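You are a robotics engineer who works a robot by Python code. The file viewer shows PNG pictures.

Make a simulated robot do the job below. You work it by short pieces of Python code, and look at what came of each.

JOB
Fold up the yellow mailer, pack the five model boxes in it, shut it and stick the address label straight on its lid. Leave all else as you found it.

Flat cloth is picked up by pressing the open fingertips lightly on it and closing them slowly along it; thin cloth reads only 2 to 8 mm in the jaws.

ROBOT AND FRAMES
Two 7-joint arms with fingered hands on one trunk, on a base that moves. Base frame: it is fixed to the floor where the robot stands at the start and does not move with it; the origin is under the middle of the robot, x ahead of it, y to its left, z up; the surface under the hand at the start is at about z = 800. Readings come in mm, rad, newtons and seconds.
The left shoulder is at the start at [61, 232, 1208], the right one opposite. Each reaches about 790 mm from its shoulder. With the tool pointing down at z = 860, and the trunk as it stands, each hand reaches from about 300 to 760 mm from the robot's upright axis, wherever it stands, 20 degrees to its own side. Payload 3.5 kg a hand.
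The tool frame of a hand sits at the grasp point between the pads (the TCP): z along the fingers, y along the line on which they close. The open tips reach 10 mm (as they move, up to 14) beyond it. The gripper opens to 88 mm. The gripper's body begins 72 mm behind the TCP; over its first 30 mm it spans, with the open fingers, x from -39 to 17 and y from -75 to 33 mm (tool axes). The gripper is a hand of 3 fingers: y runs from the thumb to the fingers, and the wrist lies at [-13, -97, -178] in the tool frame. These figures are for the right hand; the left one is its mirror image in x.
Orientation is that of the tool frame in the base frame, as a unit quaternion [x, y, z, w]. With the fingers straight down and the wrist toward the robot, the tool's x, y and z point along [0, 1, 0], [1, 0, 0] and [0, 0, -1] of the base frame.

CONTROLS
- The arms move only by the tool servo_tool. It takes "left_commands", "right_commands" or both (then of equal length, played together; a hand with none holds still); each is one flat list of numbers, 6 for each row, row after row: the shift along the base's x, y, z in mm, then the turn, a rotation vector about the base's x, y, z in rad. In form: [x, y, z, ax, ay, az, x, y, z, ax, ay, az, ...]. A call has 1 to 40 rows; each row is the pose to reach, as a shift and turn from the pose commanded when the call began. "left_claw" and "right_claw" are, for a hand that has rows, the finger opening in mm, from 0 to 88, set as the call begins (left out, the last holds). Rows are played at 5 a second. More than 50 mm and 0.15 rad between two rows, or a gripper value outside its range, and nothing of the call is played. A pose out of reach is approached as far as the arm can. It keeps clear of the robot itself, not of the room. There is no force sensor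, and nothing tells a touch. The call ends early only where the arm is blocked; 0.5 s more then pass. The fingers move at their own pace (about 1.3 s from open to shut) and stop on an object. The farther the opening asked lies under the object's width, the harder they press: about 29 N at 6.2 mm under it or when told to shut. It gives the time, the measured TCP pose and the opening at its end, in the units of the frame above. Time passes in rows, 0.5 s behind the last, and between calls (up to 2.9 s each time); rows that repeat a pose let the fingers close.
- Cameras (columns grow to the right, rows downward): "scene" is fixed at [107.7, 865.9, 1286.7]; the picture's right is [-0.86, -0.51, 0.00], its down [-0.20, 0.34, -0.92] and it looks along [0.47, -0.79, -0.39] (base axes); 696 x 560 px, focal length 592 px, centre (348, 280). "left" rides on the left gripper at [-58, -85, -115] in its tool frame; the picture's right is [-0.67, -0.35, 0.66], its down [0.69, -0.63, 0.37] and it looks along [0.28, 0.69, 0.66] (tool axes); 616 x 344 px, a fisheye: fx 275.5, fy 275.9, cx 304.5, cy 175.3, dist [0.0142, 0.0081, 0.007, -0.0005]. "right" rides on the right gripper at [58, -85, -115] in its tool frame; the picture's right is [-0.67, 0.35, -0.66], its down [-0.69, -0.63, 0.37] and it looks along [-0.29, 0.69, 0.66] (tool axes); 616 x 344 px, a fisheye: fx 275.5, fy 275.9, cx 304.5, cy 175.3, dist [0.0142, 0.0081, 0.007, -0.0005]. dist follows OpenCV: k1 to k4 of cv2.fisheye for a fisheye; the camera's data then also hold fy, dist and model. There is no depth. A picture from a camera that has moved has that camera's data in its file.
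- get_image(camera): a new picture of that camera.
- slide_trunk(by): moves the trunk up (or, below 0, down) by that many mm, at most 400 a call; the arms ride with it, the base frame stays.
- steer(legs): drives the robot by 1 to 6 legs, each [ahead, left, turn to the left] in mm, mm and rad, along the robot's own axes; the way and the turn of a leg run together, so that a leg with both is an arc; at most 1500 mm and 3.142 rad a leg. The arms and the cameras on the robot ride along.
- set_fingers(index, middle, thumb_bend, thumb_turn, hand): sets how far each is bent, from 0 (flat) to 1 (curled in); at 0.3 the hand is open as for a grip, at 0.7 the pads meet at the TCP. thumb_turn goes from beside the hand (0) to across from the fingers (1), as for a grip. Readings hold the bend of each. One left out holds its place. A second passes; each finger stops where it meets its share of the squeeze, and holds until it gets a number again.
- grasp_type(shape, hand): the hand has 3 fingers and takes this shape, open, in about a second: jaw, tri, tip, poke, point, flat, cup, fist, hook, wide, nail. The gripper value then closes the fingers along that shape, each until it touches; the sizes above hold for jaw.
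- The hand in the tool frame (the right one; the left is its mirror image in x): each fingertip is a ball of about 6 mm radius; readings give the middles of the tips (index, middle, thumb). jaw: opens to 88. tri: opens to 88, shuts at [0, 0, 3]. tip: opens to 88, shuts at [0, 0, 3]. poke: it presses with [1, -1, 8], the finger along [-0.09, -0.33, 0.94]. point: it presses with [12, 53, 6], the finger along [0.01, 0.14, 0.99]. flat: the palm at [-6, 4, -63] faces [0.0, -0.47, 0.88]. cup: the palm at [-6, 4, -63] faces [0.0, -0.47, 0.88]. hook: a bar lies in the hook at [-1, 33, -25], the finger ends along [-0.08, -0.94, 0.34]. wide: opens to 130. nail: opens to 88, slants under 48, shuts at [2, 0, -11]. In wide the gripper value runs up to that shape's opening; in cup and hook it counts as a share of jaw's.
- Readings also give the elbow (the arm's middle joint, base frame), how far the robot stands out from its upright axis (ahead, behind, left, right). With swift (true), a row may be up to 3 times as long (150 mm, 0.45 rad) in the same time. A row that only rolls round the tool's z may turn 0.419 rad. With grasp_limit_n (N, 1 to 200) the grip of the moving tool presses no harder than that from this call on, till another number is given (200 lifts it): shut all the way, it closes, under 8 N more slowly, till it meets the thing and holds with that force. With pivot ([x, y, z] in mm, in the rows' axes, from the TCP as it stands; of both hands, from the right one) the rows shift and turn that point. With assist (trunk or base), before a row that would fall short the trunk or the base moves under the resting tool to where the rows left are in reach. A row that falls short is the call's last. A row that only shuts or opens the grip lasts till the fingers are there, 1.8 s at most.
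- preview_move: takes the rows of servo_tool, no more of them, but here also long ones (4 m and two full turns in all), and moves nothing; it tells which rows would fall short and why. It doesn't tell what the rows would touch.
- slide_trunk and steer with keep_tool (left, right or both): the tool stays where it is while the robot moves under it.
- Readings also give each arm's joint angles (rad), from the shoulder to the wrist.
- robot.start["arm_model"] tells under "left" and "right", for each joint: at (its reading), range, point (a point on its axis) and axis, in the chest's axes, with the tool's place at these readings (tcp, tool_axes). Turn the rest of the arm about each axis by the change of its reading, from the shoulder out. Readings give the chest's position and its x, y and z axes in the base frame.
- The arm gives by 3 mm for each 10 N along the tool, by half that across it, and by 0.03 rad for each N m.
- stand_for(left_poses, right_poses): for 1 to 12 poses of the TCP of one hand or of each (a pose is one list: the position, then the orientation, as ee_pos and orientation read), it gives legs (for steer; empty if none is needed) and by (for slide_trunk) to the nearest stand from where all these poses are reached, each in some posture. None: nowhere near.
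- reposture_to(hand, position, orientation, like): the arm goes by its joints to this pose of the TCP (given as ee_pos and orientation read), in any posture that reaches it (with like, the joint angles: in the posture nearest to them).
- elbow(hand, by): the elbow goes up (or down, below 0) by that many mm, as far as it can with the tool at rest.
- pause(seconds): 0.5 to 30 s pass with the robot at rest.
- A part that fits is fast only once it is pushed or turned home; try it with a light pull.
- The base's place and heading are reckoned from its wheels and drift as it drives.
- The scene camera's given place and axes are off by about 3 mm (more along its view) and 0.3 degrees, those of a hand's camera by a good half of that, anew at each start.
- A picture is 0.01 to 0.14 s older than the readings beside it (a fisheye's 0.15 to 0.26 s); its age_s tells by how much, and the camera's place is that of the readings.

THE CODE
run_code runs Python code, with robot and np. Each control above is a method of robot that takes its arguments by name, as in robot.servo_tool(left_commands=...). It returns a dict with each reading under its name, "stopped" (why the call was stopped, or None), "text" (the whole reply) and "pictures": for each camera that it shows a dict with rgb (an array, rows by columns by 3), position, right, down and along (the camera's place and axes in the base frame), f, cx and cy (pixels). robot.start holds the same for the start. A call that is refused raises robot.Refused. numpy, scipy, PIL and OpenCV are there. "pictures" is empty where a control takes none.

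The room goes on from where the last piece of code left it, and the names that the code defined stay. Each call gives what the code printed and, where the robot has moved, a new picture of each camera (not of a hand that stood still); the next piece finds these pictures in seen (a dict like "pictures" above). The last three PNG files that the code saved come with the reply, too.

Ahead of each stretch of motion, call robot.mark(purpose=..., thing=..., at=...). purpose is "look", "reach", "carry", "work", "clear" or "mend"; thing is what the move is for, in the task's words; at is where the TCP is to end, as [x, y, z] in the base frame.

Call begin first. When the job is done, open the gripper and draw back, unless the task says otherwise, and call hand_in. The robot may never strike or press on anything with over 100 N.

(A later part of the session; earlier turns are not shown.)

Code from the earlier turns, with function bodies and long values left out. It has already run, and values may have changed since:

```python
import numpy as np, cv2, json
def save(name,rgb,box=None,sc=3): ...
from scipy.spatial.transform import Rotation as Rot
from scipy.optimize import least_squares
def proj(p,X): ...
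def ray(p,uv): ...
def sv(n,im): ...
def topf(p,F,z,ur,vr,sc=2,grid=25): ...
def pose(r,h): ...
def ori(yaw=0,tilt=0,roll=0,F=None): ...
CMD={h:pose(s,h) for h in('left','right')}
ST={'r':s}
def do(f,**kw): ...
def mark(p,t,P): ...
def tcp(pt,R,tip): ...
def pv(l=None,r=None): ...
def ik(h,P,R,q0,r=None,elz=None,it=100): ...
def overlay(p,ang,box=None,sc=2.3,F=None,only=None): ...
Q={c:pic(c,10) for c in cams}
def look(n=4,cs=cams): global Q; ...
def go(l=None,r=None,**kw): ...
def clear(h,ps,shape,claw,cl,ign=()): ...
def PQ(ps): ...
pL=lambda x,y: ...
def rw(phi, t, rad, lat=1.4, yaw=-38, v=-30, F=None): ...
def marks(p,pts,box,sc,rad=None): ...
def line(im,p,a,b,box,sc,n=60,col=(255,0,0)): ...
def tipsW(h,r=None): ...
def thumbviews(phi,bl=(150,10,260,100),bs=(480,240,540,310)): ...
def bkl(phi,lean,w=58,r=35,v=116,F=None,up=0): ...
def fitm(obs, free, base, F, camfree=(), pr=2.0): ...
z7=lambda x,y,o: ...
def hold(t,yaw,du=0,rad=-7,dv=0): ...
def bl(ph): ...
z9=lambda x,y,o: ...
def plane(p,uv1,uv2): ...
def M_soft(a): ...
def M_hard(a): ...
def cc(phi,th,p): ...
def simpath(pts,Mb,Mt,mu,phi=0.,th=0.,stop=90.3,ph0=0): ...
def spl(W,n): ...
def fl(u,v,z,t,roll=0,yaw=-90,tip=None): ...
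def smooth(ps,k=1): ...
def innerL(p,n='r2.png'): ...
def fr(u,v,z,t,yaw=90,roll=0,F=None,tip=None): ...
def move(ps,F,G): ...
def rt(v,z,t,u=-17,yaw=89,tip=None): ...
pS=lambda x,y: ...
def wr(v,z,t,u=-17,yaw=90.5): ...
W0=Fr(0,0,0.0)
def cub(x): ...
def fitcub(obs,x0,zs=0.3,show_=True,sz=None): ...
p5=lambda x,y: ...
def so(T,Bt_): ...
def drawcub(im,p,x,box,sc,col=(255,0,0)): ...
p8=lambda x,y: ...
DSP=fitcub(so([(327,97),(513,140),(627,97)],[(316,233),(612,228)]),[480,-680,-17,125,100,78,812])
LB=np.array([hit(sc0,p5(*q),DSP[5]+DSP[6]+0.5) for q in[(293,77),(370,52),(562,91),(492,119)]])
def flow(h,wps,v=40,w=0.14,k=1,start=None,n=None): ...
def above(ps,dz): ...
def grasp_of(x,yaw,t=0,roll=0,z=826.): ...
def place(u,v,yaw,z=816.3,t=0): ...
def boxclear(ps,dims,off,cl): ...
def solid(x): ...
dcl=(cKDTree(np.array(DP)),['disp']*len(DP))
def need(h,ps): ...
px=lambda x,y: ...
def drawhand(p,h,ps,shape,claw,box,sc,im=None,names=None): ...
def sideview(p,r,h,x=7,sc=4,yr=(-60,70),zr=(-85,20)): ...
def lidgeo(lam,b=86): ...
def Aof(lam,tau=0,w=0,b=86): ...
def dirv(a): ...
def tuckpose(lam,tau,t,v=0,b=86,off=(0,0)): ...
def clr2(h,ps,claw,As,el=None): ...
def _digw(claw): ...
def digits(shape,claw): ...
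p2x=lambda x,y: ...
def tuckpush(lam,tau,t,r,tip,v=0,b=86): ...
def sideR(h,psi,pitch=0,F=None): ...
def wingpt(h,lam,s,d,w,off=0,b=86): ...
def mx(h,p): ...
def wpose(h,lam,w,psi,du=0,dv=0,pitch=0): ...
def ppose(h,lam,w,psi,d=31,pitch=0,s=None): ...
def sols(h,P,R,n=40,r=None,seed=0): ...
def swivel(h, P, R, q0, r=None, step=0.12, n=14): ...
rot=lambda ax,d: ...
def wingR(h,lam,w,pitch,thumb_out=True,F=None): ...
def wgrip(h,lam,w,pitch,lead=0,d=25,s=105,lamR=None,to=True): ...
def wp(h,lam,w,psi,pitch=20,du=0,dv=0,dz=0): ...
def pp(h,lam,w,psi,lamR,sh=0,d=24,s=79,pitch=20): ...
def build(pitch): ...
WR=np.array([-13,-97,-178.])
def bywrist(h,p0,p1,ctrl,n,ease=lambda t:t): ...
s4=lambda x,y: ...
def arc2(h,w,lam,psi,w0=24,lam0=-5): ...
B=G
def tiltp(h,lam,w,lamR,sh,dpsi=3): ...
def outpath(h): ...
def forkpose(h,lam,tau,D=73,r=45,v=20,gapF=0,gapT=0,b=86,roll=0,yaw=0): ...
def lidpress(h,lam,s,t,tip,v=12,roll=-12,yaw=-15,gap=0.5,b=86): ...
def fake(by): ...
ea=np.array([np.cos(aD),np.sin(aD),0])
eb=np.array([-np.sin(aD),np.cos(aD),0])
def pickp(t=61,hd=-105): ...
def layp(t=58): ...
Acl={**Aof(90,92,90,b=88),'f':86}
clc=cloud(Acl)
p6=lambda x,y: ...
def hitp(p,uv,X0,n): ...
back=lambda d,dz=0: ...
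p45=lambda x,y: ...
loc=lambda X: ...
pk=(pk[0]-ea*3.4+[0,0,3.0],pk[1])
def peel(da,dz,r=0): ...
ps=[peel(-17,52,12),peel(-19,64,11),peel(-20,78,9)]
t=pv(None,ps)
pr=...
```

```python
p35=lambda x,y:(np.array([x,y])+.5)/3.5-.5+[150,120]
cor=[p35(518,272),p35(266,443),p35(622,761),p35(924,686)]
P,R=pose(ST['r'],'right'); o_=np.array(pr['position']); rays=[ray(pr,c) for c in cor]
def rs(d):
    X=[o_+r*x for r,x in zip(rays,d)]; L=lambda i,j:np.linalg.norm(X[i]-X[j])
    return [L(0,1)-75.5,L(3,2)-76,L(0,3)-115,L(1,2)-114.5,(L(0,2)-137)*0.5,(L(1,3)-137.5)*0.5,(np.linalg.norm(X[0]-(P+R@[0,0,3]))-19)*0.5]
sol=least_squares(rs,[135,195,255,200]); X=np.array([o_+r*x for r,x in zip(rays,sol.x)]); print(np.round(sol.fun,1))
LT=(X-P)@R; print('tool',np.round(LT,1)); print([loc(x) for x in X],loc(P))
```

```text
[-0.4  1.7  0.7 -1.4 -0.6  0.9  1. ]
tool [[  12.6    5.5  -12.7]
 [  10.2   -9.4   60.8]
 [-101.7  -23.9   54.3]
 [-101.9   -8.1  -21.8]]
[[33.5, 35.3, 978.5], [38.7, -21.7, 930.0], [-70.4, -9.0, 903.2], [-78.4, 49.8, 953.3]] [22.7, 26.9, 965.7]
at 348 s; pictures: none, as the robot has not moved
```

```python
def labelW(p): return p[0]+LT@p[1].T
def laypose(t=62,h=0,uc=3,vfar=18,F=None,LT_=None):
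    F=F or B; L=LT if LT_ is None else LT_
    R=ori(90,t,0,F); e=R@(L[2]-L[1]); e/=np.linalg.norm(e); tgt=F.R[:,0]
    ax=np.cross(e,tgt); R=Rot.from_rotvec(ax/np.linalg.norm(ax)*np.arcsin(np.linalg.norm(ax))).as_matrix()@R
    return tcp(F.w(uc,vfar,74.5+h),R,(L[1]+L[2])/2)
hv=laypose(62,22); print(np.round(B.l(hv[0]),1),np.round(B.l(labelW(hv)),1),np.round(B.l(hv[0]+hv[1]@WR)))
m1=(np.array([500,-560,975.]),ori(-55,58,-6,W0))
c1=flow('right',[m1],v=35,w=0.14)
for p in c1: print(np.round(p[0]),np.round(p[0]+p[1]@WR),round(labelW(p)[:,2].min()))
print(pv(None,c1))
c2=flow('right',[(np.array([470,-400,975.]),ori(5,55,0,W0)),(B.w(-30,-120,165),ori(62,58,3,B)),above(hv,12),hv],v=40,w=0.14,start=m1)
r0=fake(0); q=np.array([0.7,0.9,-0.6,1.7,0.6,-2.2,2.3])
for P,R in c2:
    q,ok,pts=ik('right',P,R,q,r=r0); print(ok,np.round(P),np.round(P+R@WR),round(labelW((P,R))[:,2].min()),np.round(q,2),np.round(pts[3]))
```

```text
[-41.1 -30.  134.3] [[-53.6 -40.1 144.1]
 [-53.5  18.   96.5]
 [ 59.5  18.   96.5]
 [ 62.  -41.6 146.3]] [  -6. -230.  134.]
[ 521. -639.  968.] [ 535. -436.  967.] 909
[ 517. -623.  969.] [ 504. -420.  969.] 914
[ 513. -607.  971.] [ 474. -408.  972.] 919
[ 509. -592.  972.] [ 444. -399.  977.] 923
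[ 504. -576.  974.] [ 415. -393.  981.] 928
[ 500. -560.  975.] [ 388. -391.  987.] 932
every row is in reach
True [ 496. -541.  975.] [ 363. -388.  989.] 931 [ 0.42  1.31 -0.78  1.85  0.13 -1.88  2.49] [ 132. -517. 1101.]
True [ 493. -522.  975.] [ 341. -389.  991.] 930 [ 0.4   1.39 -0.82  1.94  0.06 -1.78  2.51] [ 122. -524. 1118.]
True [ 489. -503.  975.] [ 321. -392.  992.] 930 [ 0.38  1.46 -0.87  2.   -0.04 -1.67  2.54] [ 114. -530. 1136.]
True [ 486. -484.  975.] [ 304. -396.  994.] 929 [ 0.37  1.52 -0.91  2.05 -0.15 -1.56  2.58] [ 107. -533. 1152.]
True [ 482. -465.  975.] [ 290. -403.  995.] 928 [ 0.36  1.57 -0.94  2.08 -0.28 -1.45  2.63] [ 101. -535. 1166.]
True [ 479. -447.  975.] [ 280. -410.  996.] 927 [ 0.35  1.61 -0.97  2.09 -0.43 -1.34  2.69] [  97. -537. 1178.]
True [ 475. -428.  975.] [ 273. -418.  997.] 926 [ 0.35  1.65 -1.    2.1  -0.59 -1.23  2.76] [  94. -537. 1187.]
True [ 470. -408.  975.] [ 269. -426.  997.] 925 [ 0.35  1.67 -1.01  2.09 -0.77 -1.13  2.85] [  91. -537. 1193.]
True [ 461. -388.  974.] [ 264. -433.  996.] 923 [ 0.34  1.69 -1.03  2.09 -0.96 -1.07  2.96] [  89. -537. 1198.]
False [ 448. -367.  973.] [ 259. -438.  993.] 921 [-0.    1.62 -0.63  2.07 -1.23 -0.89  3.  ] [  63. -540. 1177.]
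False [ 434. -345.  971.] [ 256. -441.  991.] 920 [-0.17  1.53 -0.42  2.05 -1.56 -0.73  3.  ] [  42. -540. 1154.]
False [ 420. -323.  970.] [ 256. -442.  988.] 918 [ 0.17  1.67 -0.87  2.06 -1.57 -0.95  3.  ] [  77. -539. 1192.]
False [ 406. -301.  968.] [ 259. -441.  984.] 916 [ 0.65  1.71 -1.43  2.07 -1.63 -1.09  3.  ] [ 104. -534. 1211.]
False [ 392. -280.  967.] [ 265. -438.  981.] 915 [ 1.19  1.67 -2.05  2.05 -1.66 -1.24  3.  ] [ 138. -525. 1228.]
False [ 380. -258.  965.] [ 275. -432.  977.] 914 [ 1.57  1.52 -2.53  2.02 -1.59 -1.44  3.  ] [ 186. -504. 1246.]
False [ 373. -237.  962.] [ 292. -423.  971.] 912 [ 1.62  1.42 -2.57  1.98 -1.61 -1.52  3.  ] [ 213. -490. 1246.]
False [ 371. -215.  958.] [ 315. -410.  964.] 911 [ 1.63  1.32 -2.57  1.93 -1.62 -1.6   3.  ] [ 240. -473. 1242.]
False [ 371. -194.  954.] [ 341. -395.  957.] 910 [ 1.64  1.21 -2.57  1.87 -1.63 -1.67  3.  ] [ 266. -453. 1238.]
False [ 370. -174.  947.] [ 364. -377.  948.] 906 [ 1.65  1.1  -2.57  1.8  -1.62 -1.74  3.  ] [ 289. -430. 1231.]
False [ 370. -158.  934.] [ 384. -361.  934.] 896 [ 1.63  1.   -2.57  1.72 -1.61 -1.81  3.  ] [ 308. -408. 1219.]
at 348 s; pictures: scene
```

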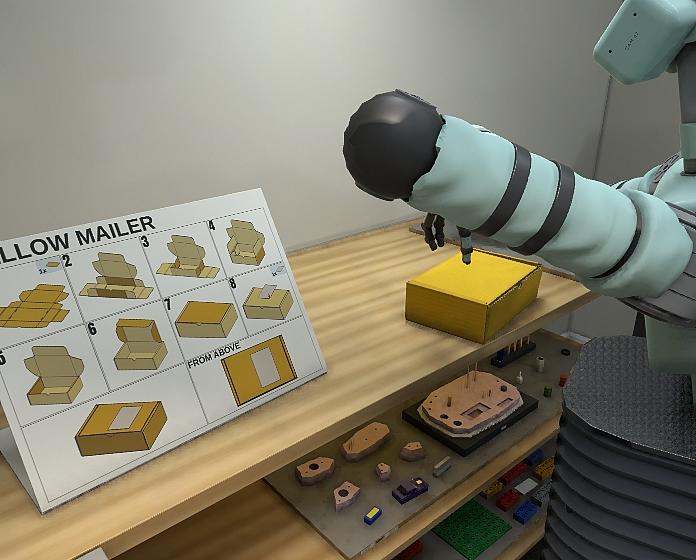

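```python
def sweep(tm,m1,y=5):
    return flow('right',[(np.array([455,-400,978.]),ori(y,tm,0,W0)),(B.w(-32,-125,170),ori(62,(tm+58)/2,3,B)),above(hv,12),hv],v=40,w=0.14,start=m1)
for t1_,tm in((58,55),(48,38),(42,25),(35,12)):
    m1=(np.array([500,-560,978.]),ori(-55,t1_,-5,W0)); c1=flow('right',[m1],v=35,w=0.14)
    q=np.array(ST['r']['right_joint angles'])
    for P,R in c1: q,ok,pts=ik('right',P,R,q)
    for by in np.linspace(-115,0,8)[1:]: q,ok,pts=ik('right',*m1,q,r=fake(by))
    print('tilt',t1_,tm,'start',np.round(q,2),np.round(pts[3]))
    c2=sweep(tm,m1); oks=[]
    for i,(P,R) in enumerate(c2):
        q,ok,pts=ik('right',P,R,q,r=r0); oks.append(ok)
        if i%5==4 or i==len(c2)-1: print('   ',ok,np.round(q,2),np.round(pts[3]),round(labelW((P,R))[:,2].min()))
    print('   ',len(c2),all(oks))
```

```text
tilt 58 55 start [ 0.37  1.19 -0.6   1.76  0.09 -1.9   2.37] [ 133. -505. 1067.]
    True [ 0.19  1.56 -0.76  2.1  -0.32 -1.4   2.58] [  84. -538. 1160.] 930
    False [-0.17  1.6  -0.46  2.1  -1.28 -0.84  3.  ] [  46. -541. 1176.] 925
    False [ 1.64  1.55 -2.57  2.04 -1.62 -1.41  3.  ] [ 180. -505. 1255.] 917
    False [ 1.63  1.   -2.57  1.72 -1.61 -1.81  3.  ] [ 308. -408. 1219.] 896
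    20 False
tilt 48 38 start [ 0.35  1.2  -0.47  1.81  0.26 -1.84  2.21] [ 128. -508. 1071.]
    True [ 0.09  1.63 -0.52  2.16 -0.01 -1.16  2.28] [  76. -539. 1185.] 926
    True [-0.15  1.81 -0.43  2.17 -1.08 -0.61  2.91] [  64. -535. 1236.] 917
    False [ 1.77  1.62 -2.57  2.1  -1.77 -1.14  3.  ] [ 163. -508. 1273.] 912
    False [ 1.63  1.   -2.57  1.72 -1.61 -1.81  3.  ] [ 308. -408. 1219.] 896
    20 False
tilt 42 25 start [ 0.34  1.19 -0.39  1.82  0.36 -1.81  2.11] [ 127. -508. 1070.]
    True [ 0.06  1.63 -0.36  2.15  0.32 -1.09  1.98] [  74. -539. 1187.] 921
    True [-0.36  1.78 -0.05  2.16 -0.42 -0.29  2.19] [  56. -535. 1236.] 914
    True [-0.24  1.21  0.04  2.12 -0.88  0.61  1.67] [   9. -522. 1080.] 909
    True [ 0.17  0.89 -0.3   1.77 -0.94  1.31  1.05] [  96. -465.  987.] 904
    True [ 0.24  0.83 -0.37  1.67 -0.97  1.44  0.93] [ 115. -450.  977.] 896
    21 True
tilt 35 12 start [ 0.33  1.16 -0.28  1.82  0.48 -1.8   1.98] [ 127. -505. 1065.]
    True [ 0.07  1.55 -0.19  2.1   0.73 -1.12  1.59] [  75. -539. 1168.] 917
    True [-0.18  1.83 -0.13  2.15  0.81 -0.24  1.05] [  69. -532. 1250.] 912
    True [ 0.06  1.72 -0.5   2.16  0.2   0.45  0.86] [  73. -538. 1212.] 906
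    True [ 0.42  1.21 -0.8   1.79 -0.39  1.15  0.69] [ 139. -505. 1073.] 903
    True [ 0.47  1.11 -0.84  1.68 -0.47  1.29  0.61] [ 155. -489. 1050.] 896
    21 True
at 348 s; pictures: none, as the robot has not moved
```

```python
import inspect
Q=look(3)
save('s.png',Q['scene']['rgb'],sc=2); save('r.png',Q['right']['rgb'],sc=2); save('l.png',Q['left']['rgb'],sc=2)
m1=(np.array([500,-560,978.]),ori(-55,42,-5,W0))
r=flow('right',[m1],v=35,w=0.14); print(len(r)); print(pv(None,r))
for p in r: print(np.round(p[0]), np.round(labelW(p)[:,2]))
print(ST['r']['text'])
```

```text
7
every row is in reach
[ 522. -641.  968.] [981. 930. 909. 961.]
[ 518. -628.  970.] [982. 930. 913. 968.]
[ 515. -614.  972.] [984. 929. 917. 975.]
[ 511. -601.  973.] [985. 928. 921. 981.]
[ 507. -587.  975.] [987. 927. 924. 986.]
[ 504. -574.  976.] [989. 927. 926. 991.]
[ 500. -560.  978.] [990. 926. 928. 995.]
clock: 348.4
left_ee_pos: [413.6, 18.1, 966.4]
left_orientation: [0.865, 0.488, -0.091, 0.07]
left_grip_width: 64.1
left_shape: wide
left_bend: [0.42, 0.42, 0.41, 0.99]
left_fingertips: [[-5.8, 35.4, 4.1], [9.1, 35.6, 4.2], [-0.1, -37.0, 2.9]]
left_joint angles: [2.114, 1.154, -1.525, 2.374, 1.534, -1.038, 1.719]
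left_elbow: [331.7, 395.0, 1195.1]
right_ee_pos: [525.6, -654.0, 965.7]
right_orientation: [0.846, -0.152, 0.0, 0.51]
right_grip_width: 0.0
right_shape: wide
right_bend: [0.7, 0.71, 0.7, 1.0]
right_fingertips: [[4.5, 3.6, 3.8], [-9.2, 5.3, 2.8], [-1.0, -3.8, 2.2]]
right_joint angles: [0.874, 0.988, -0.272, 1.197, 0.195, -2.459, 2.463]
right_elbow: [278.2, -452.4, 940.1]
right joints allow a turn about the tool's z of: [0.524, -3.84]
trunk travel left (down, up): [-145.0, 310.0]
robot x, y, heading: [-1.4, 4.1, 0.002]
stands out: [647.0, 234.0, 463.0, 669.0]
chest position: [50.3, -1.6, 1061.5]
chest axes: [[0.9677, 0.0002, -0.2523], [0.0, 1.0, 0.0009], [0.2523, -0.0008, 0.9677]]
at 348 s; pictures: scene, s.png, r.png, l.png
```

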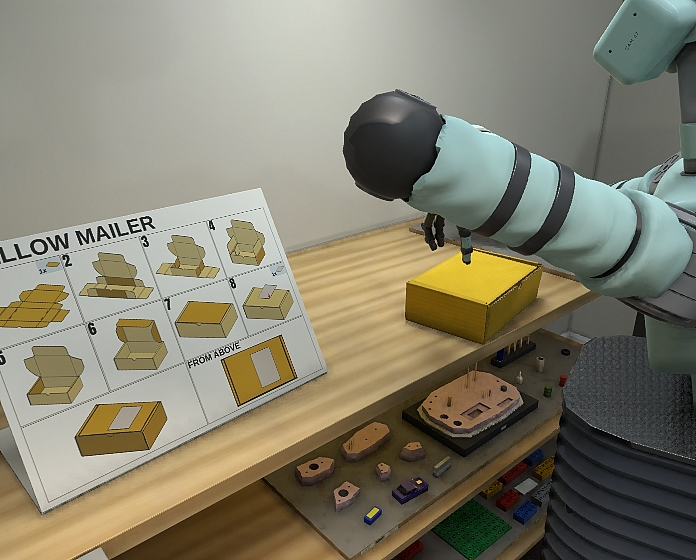

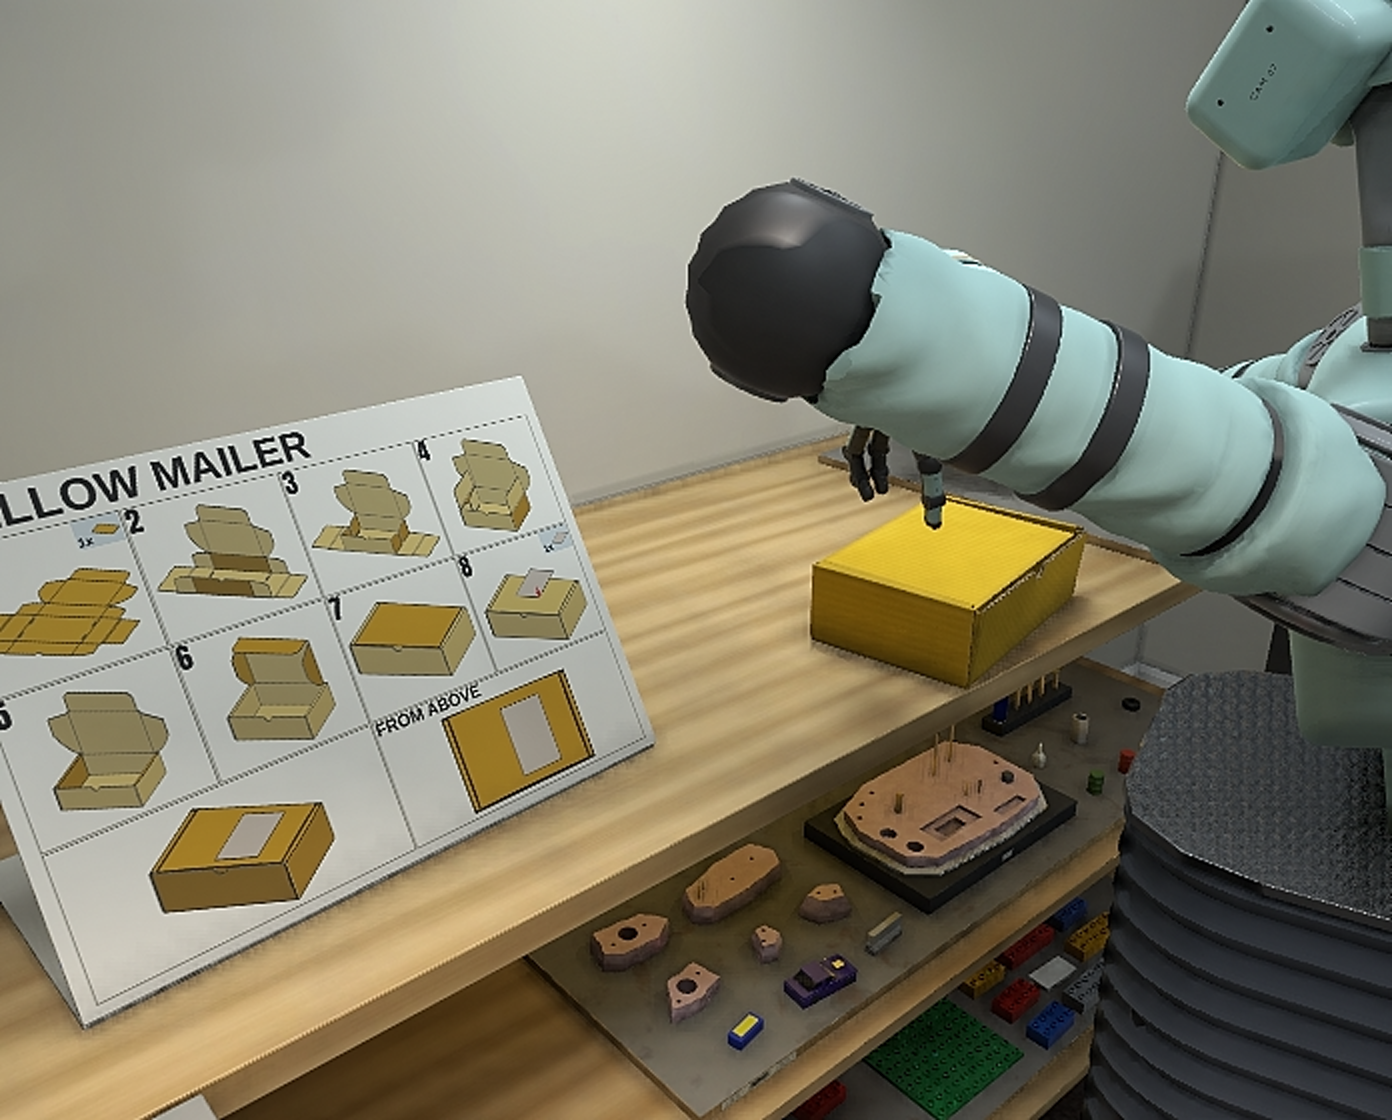

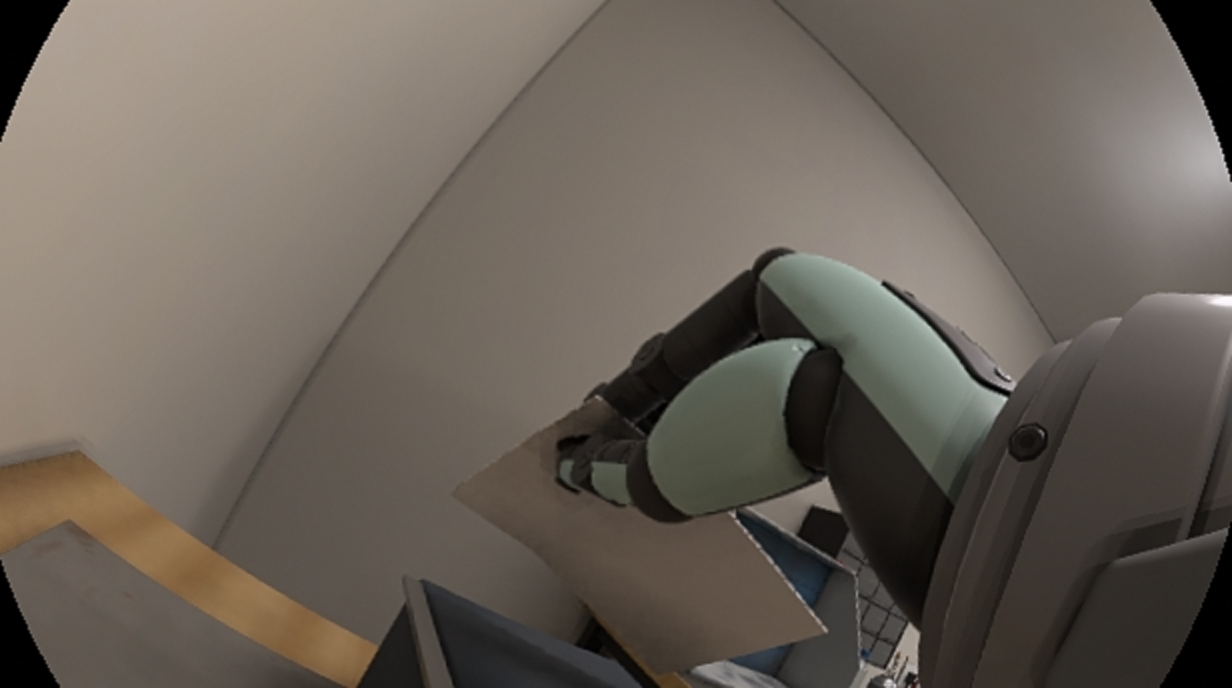

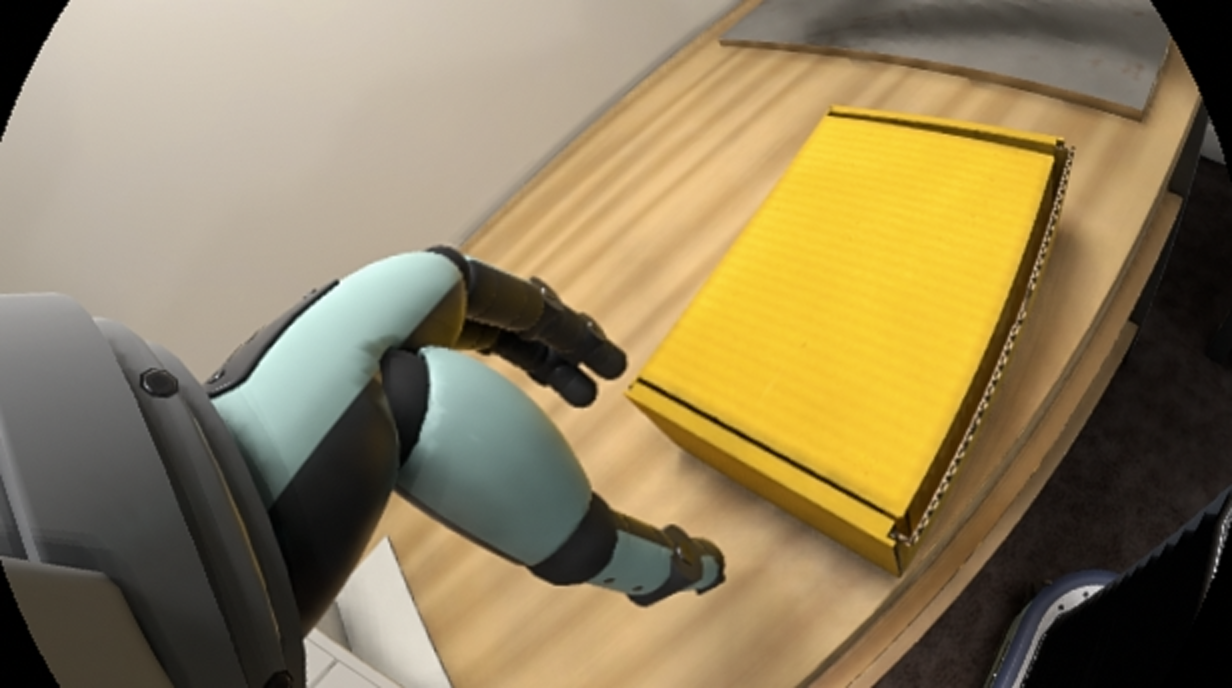

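```python
mark('carry','address label',hv[0])
o=go(None,r)
o=do('slide_trunk',by=115,keep_tool='both')
print(o['right_joint angles'],o['right_elbow'],o['left_elbow'])
print(np.round(pose(o,'right')[0]-CMD['right'][0],1),np.round(pose(o,'left')[0]-CMD['left'][0],1))
for tm in (25,18,12):
    r=sweep(tm,CMD['right']); print(tm,len(r),pv(None,r))
```

```text
t 350.4 stopped None
left tcp(box) [-15.5 149.6 166. ] err [-0.5 -0.4  1. ] [0.1 0.1 0. ] w 64.1 wide [0.42, 0.42, 0.41, 0.99]
   tips tool [[-5.8, 35.4, 4.1], [9.1, 35.6, 4.2], [-0.1, -37.0, 2.9]] box [[13.9, 128.7, 164.4], [20.3, 141.7, 160.9], [-49.2, 164.5, 162.1]]
   q [2.11, 1.152, -1.527, 2.37, 1.532, -1.037, 1.717] elbow [331.9, 395.0, 1196.8]
right tcp(box) [ 131.4 -414.2  177.8] err [ 1.4  2.1 -0.2] [-0.2 -0.2  0.2] w 0.0 wide [0.7, 0.7, 0.7, 1.0]
   tips tool [[4.8, 2.0, 3.7], [-9.7, 4.6, 3.3], [-1.0, -3.8, 2.2]] box [[137.5, -414.4, 176.1], [127.2, -424.5, 179.1], [129.6, -413.9, 173.7]]
   q [0.255, 1.41, 0.093, 2.11, 0.744, -2.026, 2.035] elbow [139.3, -535.3, 1004.1]
chest [49.7, -1.8, 1062.0] [-1.4, 4.1, 0.002]
t 352.8 stopped None
left tcp(box) [-15.7 149.3 166.1] err [-0.7 -0.7  1.1] [0.3 0.1 0. ] w 64.1 wide [0.42, 0.42, 0.41, 0.99]
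   tips tool [[-5.8, 35.4, 4.1], [9.1, 35.6, 4.2], [-0.1, -37.0, 2.9]] box [[13.6, 128.3, 164.4], [20.0, 141.4, 161.0], [-49.5, 164.2, 162.2]]
   q [1.663, 0.96, -1.655, 2.203, 1.058, -0.906, 1.749] elbow [324.2, 379.9, 1238.2]
right tcp(box) [ 132.1 -414.7  178.1] err [2.1 1.5 0.1] [0.3 0.2 0. ] w 0.0 wide [0.71, 0.7, 0.7, 1.0]
   tips tool [[6.1, 0.4, 3.2], [-8.5, 6.0, 4.2], [-1.0, -3.8, 2.2]] box [[138.2, -413.0, 175.6], [129.8, -425.6, 179.5], [130.2, -414.4, 174.0]]
   q [0.335, 1.197, -0.38, 1.847, 0.382, -1.834, 2.112] elbow [128.0, -511.4, 1069.1]
chest [3.6, -1.4, 1181.9] [-1.4, 4.1, 0.002]
[0.335, 1.197, -0.38, 1.847, 0.382, -1.834, 2.112] [128.0, -511.4, 1069.1] [324.2, 379.9, 1238.2]
[2.2 1.3 0.1] [-0.8 -0.6  1.1]
25 21 every row is in reach
18 21 every row is in reach
12 22 every row is in reach
at 353 s; pictures: scene, right
```

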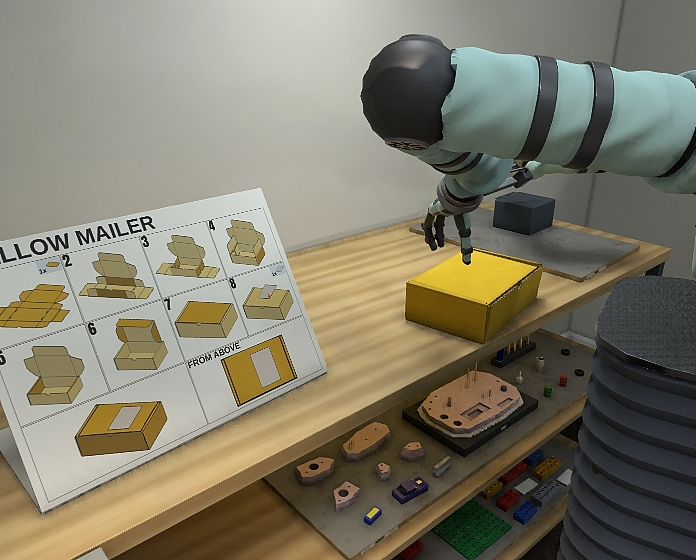

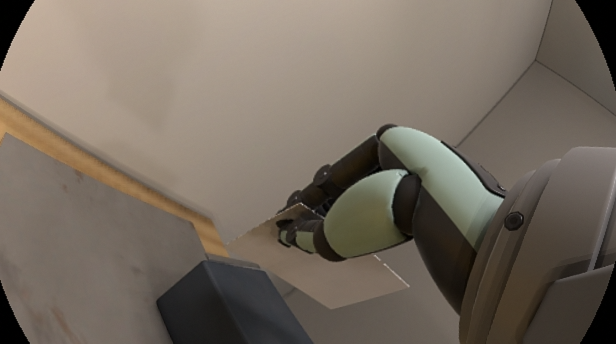

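```python
r=sweep(25,CMD['right'])
q=np.array(o['right_joint angles'])
cl=clear('right',r,'wide',0,clc); cd=clear('right',r,'wide',0,dcl)
for p,a,b in zip(r,cl,cd):
    q,ok,pts=ik('right',p[0],p[1],q)
    print(np.round(B.l(p[0])) if hasattr(B,'l') else np.round(p[0]), np.round(labelW(p)[:,2]), a[:2], b[:2], np.round(q,2), np.round(pts[3]))
print([m for m in dir(B) if not m.startswith('_')])
```

```text
[ 123. -398.  178.] [990. 925. 929. 997.] (164, 'cam') (103, 'md1') [ 0.28  1.28 -0.39  1.93  0.4  -1.71  2.08] [ 112. -521. 1089.]
[ 115. -380.  178.] [990. 924. 929. 998.] (163, 'cam') (112, 'md1') [ 0.23  1.37 -0.38  2.01  0.4  -1.58  2.05] [  99. -530. 1112.]
[ 108. -361.  178.] [990. 922. 928. 999.] (163, 'cam') (123, 'md1') [ 0.17  1.46 -0.38  2.07  0.4  -1.43  2.02] [  89. -536. 1137.]
[ 101. -343.  178.] [991. 921. 927. 999.] (166, 'cam') (135, 'md1') [ 0.12  1.55 -0.37  2.12  0.37 -1.27  2.  ] [  81. -540. 1162.]
[  94. -325.  178.] [991. 921. 926. 999.] (170, 'cam') (149, 'md1') [ 0.07  1.64 -0.36  2.15  0.33 -1.1   1.98] [  75. -541. 1187.]
[  86. -306.  178.] [991. 920. 924. 998.] (174, 'cam') (163, 'md1') [ 0.01  1.72 -0.34  2.17  0.27 -0.92  1.97] [  73. -539. 1211.]
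[  79. -288.  178.] [991. 919. 922. 997.] (179, 'cam') (178, 'md1') [-0.03  1.78 -0.32  2.18  0.19 -0.74  1.97] [  72. -536. 1230.]
[  71. -270.  178.] [992. 919. 920. 995.] (171, 'ix1') (194, 'md1') [-0.09  1.84 -0.29  2.18  0.07 -0.57  2.  ] [  72. -533. 1245.]
[  60. -251.  177.] [991. 919. 917. 992.] (156, 'ix1') (211, 'md1') [-0.22  1.86 -0.2   2.17 -0.17 -0.43  2.14] [  70. -532. 1253.]
[  47. -232.  176.] [990. 919. 914. 988.] (140, 'ix1') (226, 'cuff') [-0.4   1.82 -0.02  2.17 -0.49 -0.31  2.3 ] [  61. -534. 1244.]
[  33. -213.  175.] [989. 919. 912. 985.] (126, 'ix1') (230, 'wrist') [-0.42  1.68  0.04  2.17 -0.69 -0.14  2.26] [  40. -541. 1208.]
[  19. -194.  174.] [988. 919. 910. 982.] (114, 'ix1') (230, 'wrist') [-0.38  1.52  0.07  2.17 -0.85  0.07  2.17] [  20. -541. 1165.]
[   5. -175.  173.] [987. 919. 909. 980.] (103, 'th1') (231, 'wrist') [-0.34  1.36  0.09  2.16 -0.94  0.29  2.04] [   7. -535. 1122.]
[  -9. -156.  172.] [986. 919. 909. 978.] (93, 'th1') (231, 'wrist') [-0.29  1.25  0.09  2.15 -0.97  0.48  1.89] [   4. -527. 1090.]
[ -22. -137.  170.] [984. 918. 909. 977.] (85, 'th1') (227, 'wrist') [-0.24  1.18  0.07  2.13 -0.97  0.64  1.74] [   7. -519. 1067.]
[ -31. -118.  168.] [981. 917. 908. 974.] (80, 'th1') (217, 'wrist') [-0.17  1.11  0.02  2.09 -0.97  0.78  1.6 ] [  17. -511. 1046.]
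[-35. -99. 164.] [976. 916. 907. 970.] (76, 'th1') (205, 'wrist') [-0.09  1.04 -0.05  2.03 -0.96  0.92  1.46] [  32. -500. 1025.]
[-36. -80. 159.] [971. 914. 906. 966.] (72, 'th1') (194, 'wrist') [-0.    0.98 -0.12  1.95 -0.96  1.06  1.33] [  51. -488. 1006.]
[-38. -62. 154.] [966. 912. 906. 962.] (67, 'th1') (189, 'wrist') [ 0.09  0.92 -0.2   1.87 -0.97  1.2   1.2 ] [  73. -475.  991.]
[-40. -44. 147.] [957. 907. 904. 957.] (59, 'th1') (190, 'wrist') [ 0.17  0.86 -0.27  1.78 -0.98  1.33  1.08] [  94. -462.  979.]
[-41. -30. 134.] [944. 896. 896. 946.] (44, 'cuff') (194, 'wrist') [ 0.23  0.81 -0.34  1.68 -1.    1.45  0.95] [ 113. -447.  970.]
['R', 'a', 'l', 'o', 'w']
at 353 s; pictures: none, as the robot has not moved
```

```python
o=go(None,r)
Q=look(4)
C=labelW(pose(o,'right'))
sv('l.png',marks(Q['left'],C,(250,0,616,344),3)); 
sv('s.png',marks(Q['scene'],C,(380,170,600,360),5))
sv('r.png',marks(Q['right'],C,(100,100,520,344),3))
print(np.round(B.l(C),1))
```

```text
t 358.0 stopped None
left tcp(box) [-15.8 149.8 166.8] err [-0.8 -0.2  1.8] [0.1 0.1 0. ] w 64.1 wide [0.42, 0.42, 0.41, 0.99]
   tips tool [[-5.8, 35.4, 4.1], [9.1, 35.6, 4.2], [-0.1, -37.0, 2.9]] box [[13.6, 128.8, 165.2], [20.0, 141.8, 161.7], [-49.5, 164.7, 162.9]]
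   q [1.656, 0.956, -1.655, 2.199, 1.051, -0.902, 1.749] elbow [323.2, 381.4, 1242.6]
right tcp(box) [-39.9 -28.1 133.8] err [ 1.2  1.9 -0.5] [ 0.2 -0.  -0.1] w 0.0 wide [0.71, 0.7, 0.7, 1.0]
   tips tool [[6.1, 0.4, 3.2], [-10.0, 5.3, 3.7], [1.1, -4.0, 1.8]] box [[-46.2, -25.8, 132.1], [-30.9, -21.3, 137.6], [-40.6, -28.5, 129.3]]
   q [0.243, 0.838, -0.386, 1.686, -0.949, 1.414, 0.927] elbow [115.9, -454.7, 977.1]
chest [4.3, -0.1, 1184.0] [-1.4, 4.1, 0.002]
[[-52.4 -38.2 143.5]
 [-52.3  20.1  96.1]
 [ 60.8  19.9  96.2]
 [ 63.2 -39.9 145.8]]
at 358 s; pictures: scene, right, l.png, s.png, r.png
```

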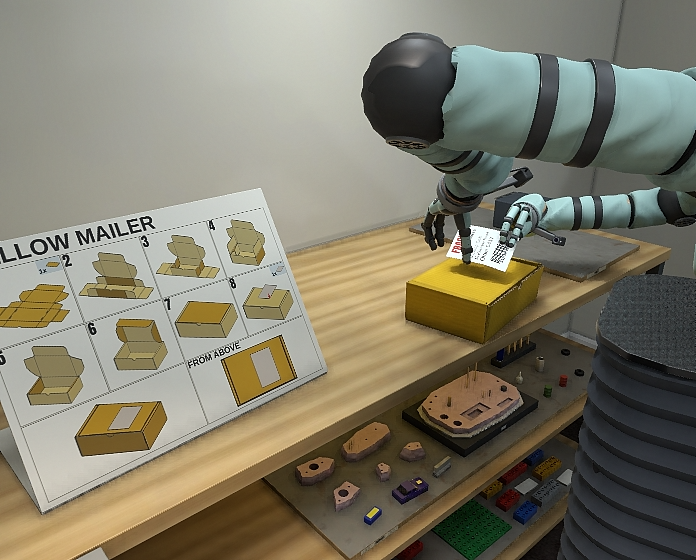

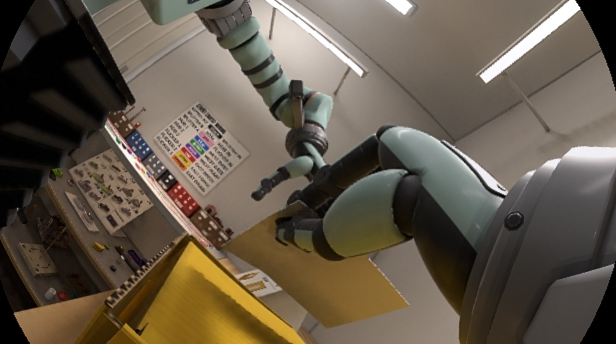

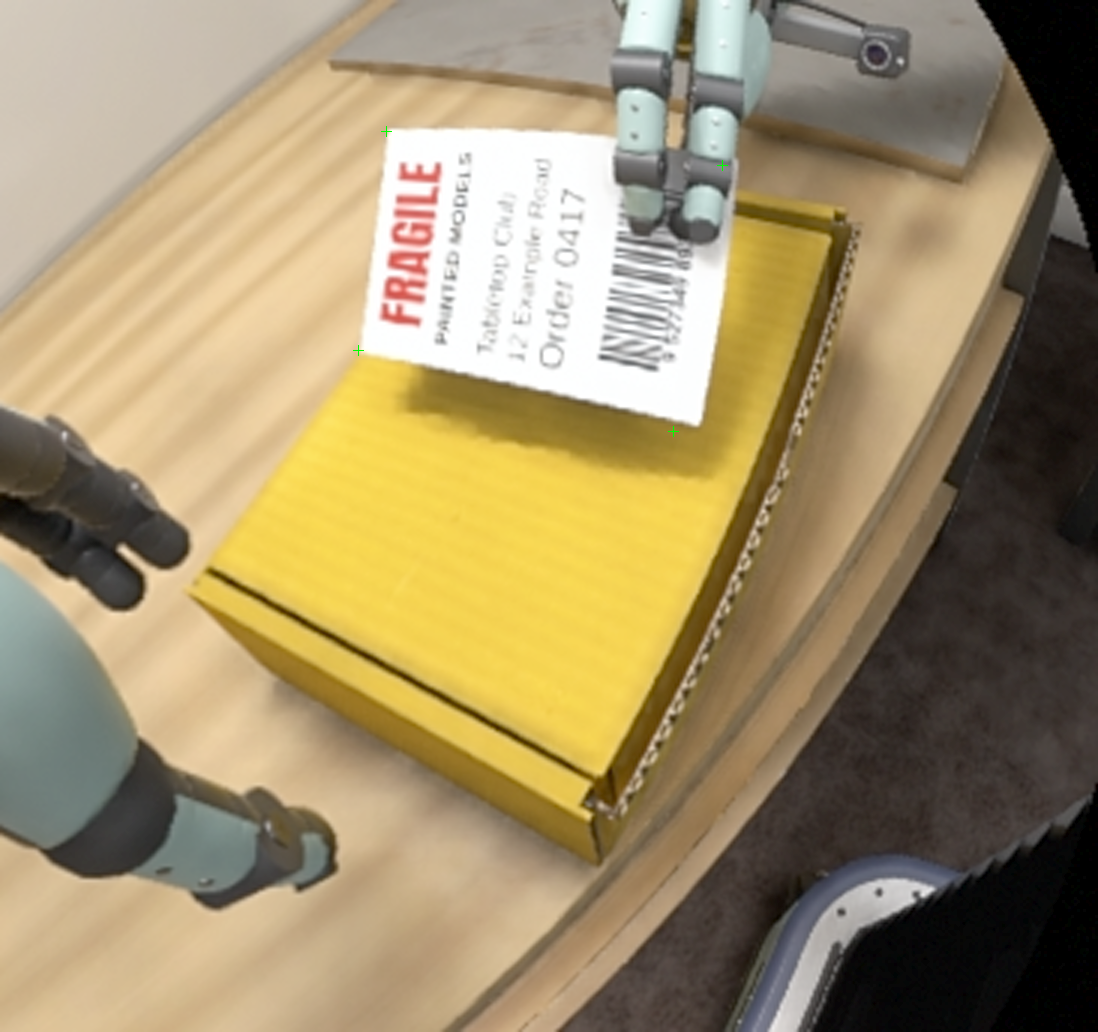

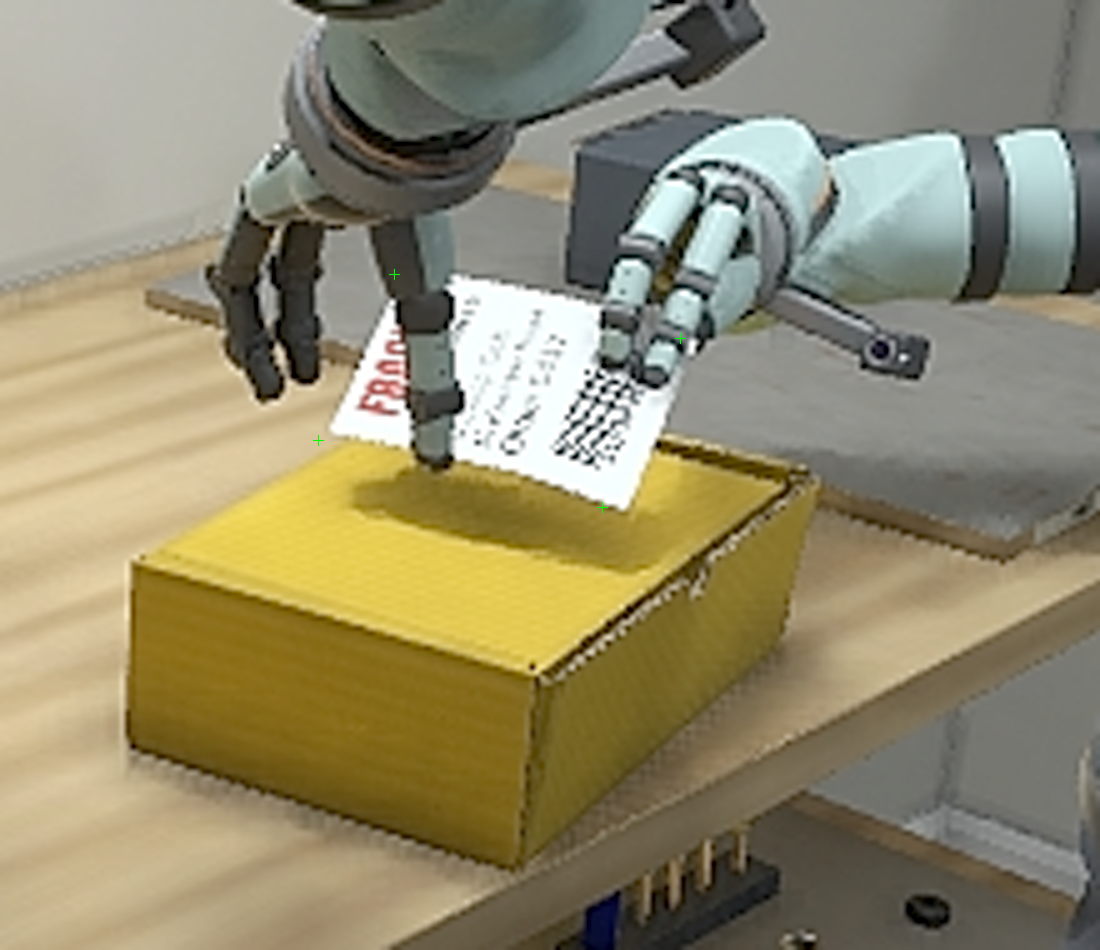

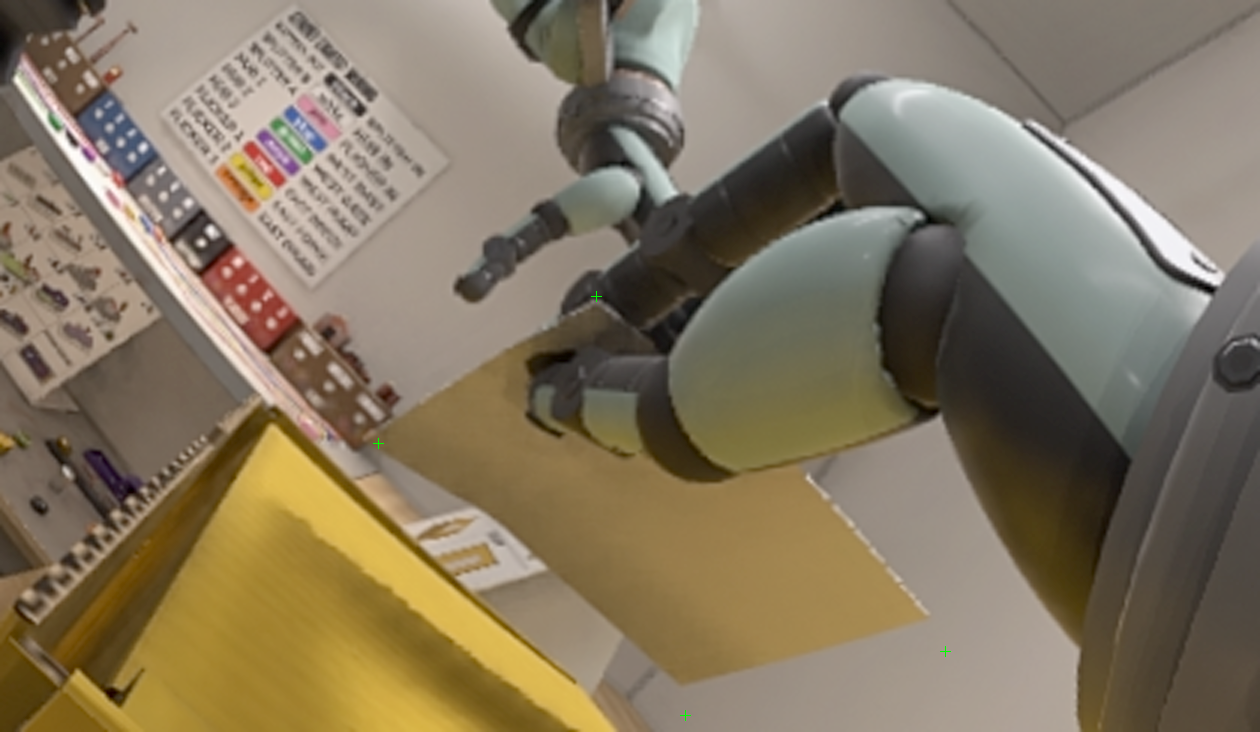

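```python
def px(pt,box,sc): return (np.array(pt,float)+.5)/sc-.5+np.array(box[:2])
L_={1:px((699,427),(250,0),3),2:px((359,349),(250,0),3),3:px((389,129),(250,0),3),0:px((738,160),(250,0),3)}
S_={1:px((626,511),(380,170),5),2:px((329,434),(380,170),5)}
R_={0:px((598,304),(100,100),3),1:px((381,439),(100,100),3),2:px((682,684),(100,100),3),3:px((930,614),(100,100),3)}
def tri3(obs):
    A=np.zeros((3,3)); b=np.zeros(3); Ms=[]
    for p,uv in obs:
        d=ray(p,uv); d=d/np.linalg.norm(d); M=np.eye(3)-np.outer(d,d); o_=np.array(p['position']); 
        w=1/np.linalg.norm(o_-B.w(0,0,100))*p['f']; Ms.append((M,o_))
        A+=M*w*w; b+=M@o_*w*w
    X=np.linalg.solve(A,b); return X,[round(float(np.linalg.norm(M@(X-o_))),1) for M,o_ in Ms]
CC=[]
for i in range(4):
    obs=[(Q[c],D[i]) for c,D in (('left',L_),('scene',S_),('right',R_)) if i in D]
    X,e=tri3(obs); CC.append(X); print(i,np.round(B.l(X),1),e)
CC=np.array(CC)
print([round(float(np.linalg.norm(CC[i]-CC[(i+1)%4])),1) for i in range(4)])
sv('t.png',topf(Q['left'],B,74.5,(-110,110),(-140,140),3.5))
```

```text
0 [-53.8 -48.1 139.7] [1.2, 0.6]
1 [-55.3  15.   96.5] [3.5, 4.3, 2.4]
2 [ 55.4  23.7 102.2] [0.2, 1.5, 0.2]
3 [ 56.9 -34.6 150.7] [0.3, 0.1]
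[76.5, 111.3, 75.9, 112.1]
at 358 s; pictures: t.png
```

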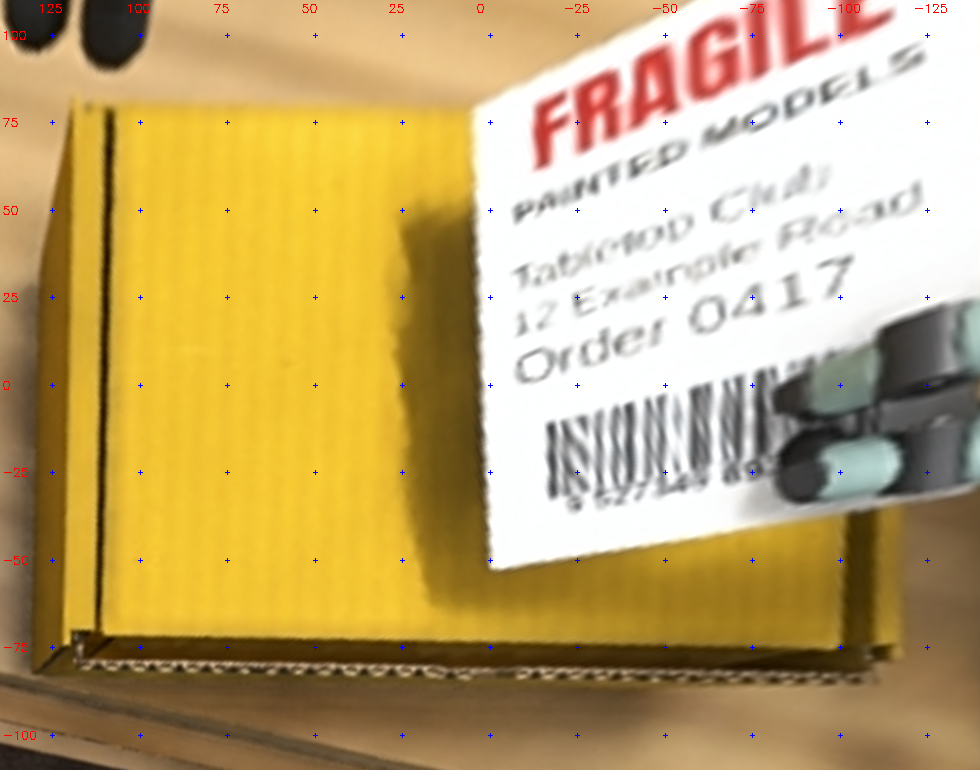

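```python
sv('r.png',marks(Q['right'],CC,(190,190,330,344),7))
sv('s.png',overlay(Q['scene'],Acl,(390,230,560,355),7,B))
sv('l.png',overlay(Q['left'],Acl,(290,30,560,300),4,B))
```

```text
at 358 s; pictures: r.png, s.png, l.png
```

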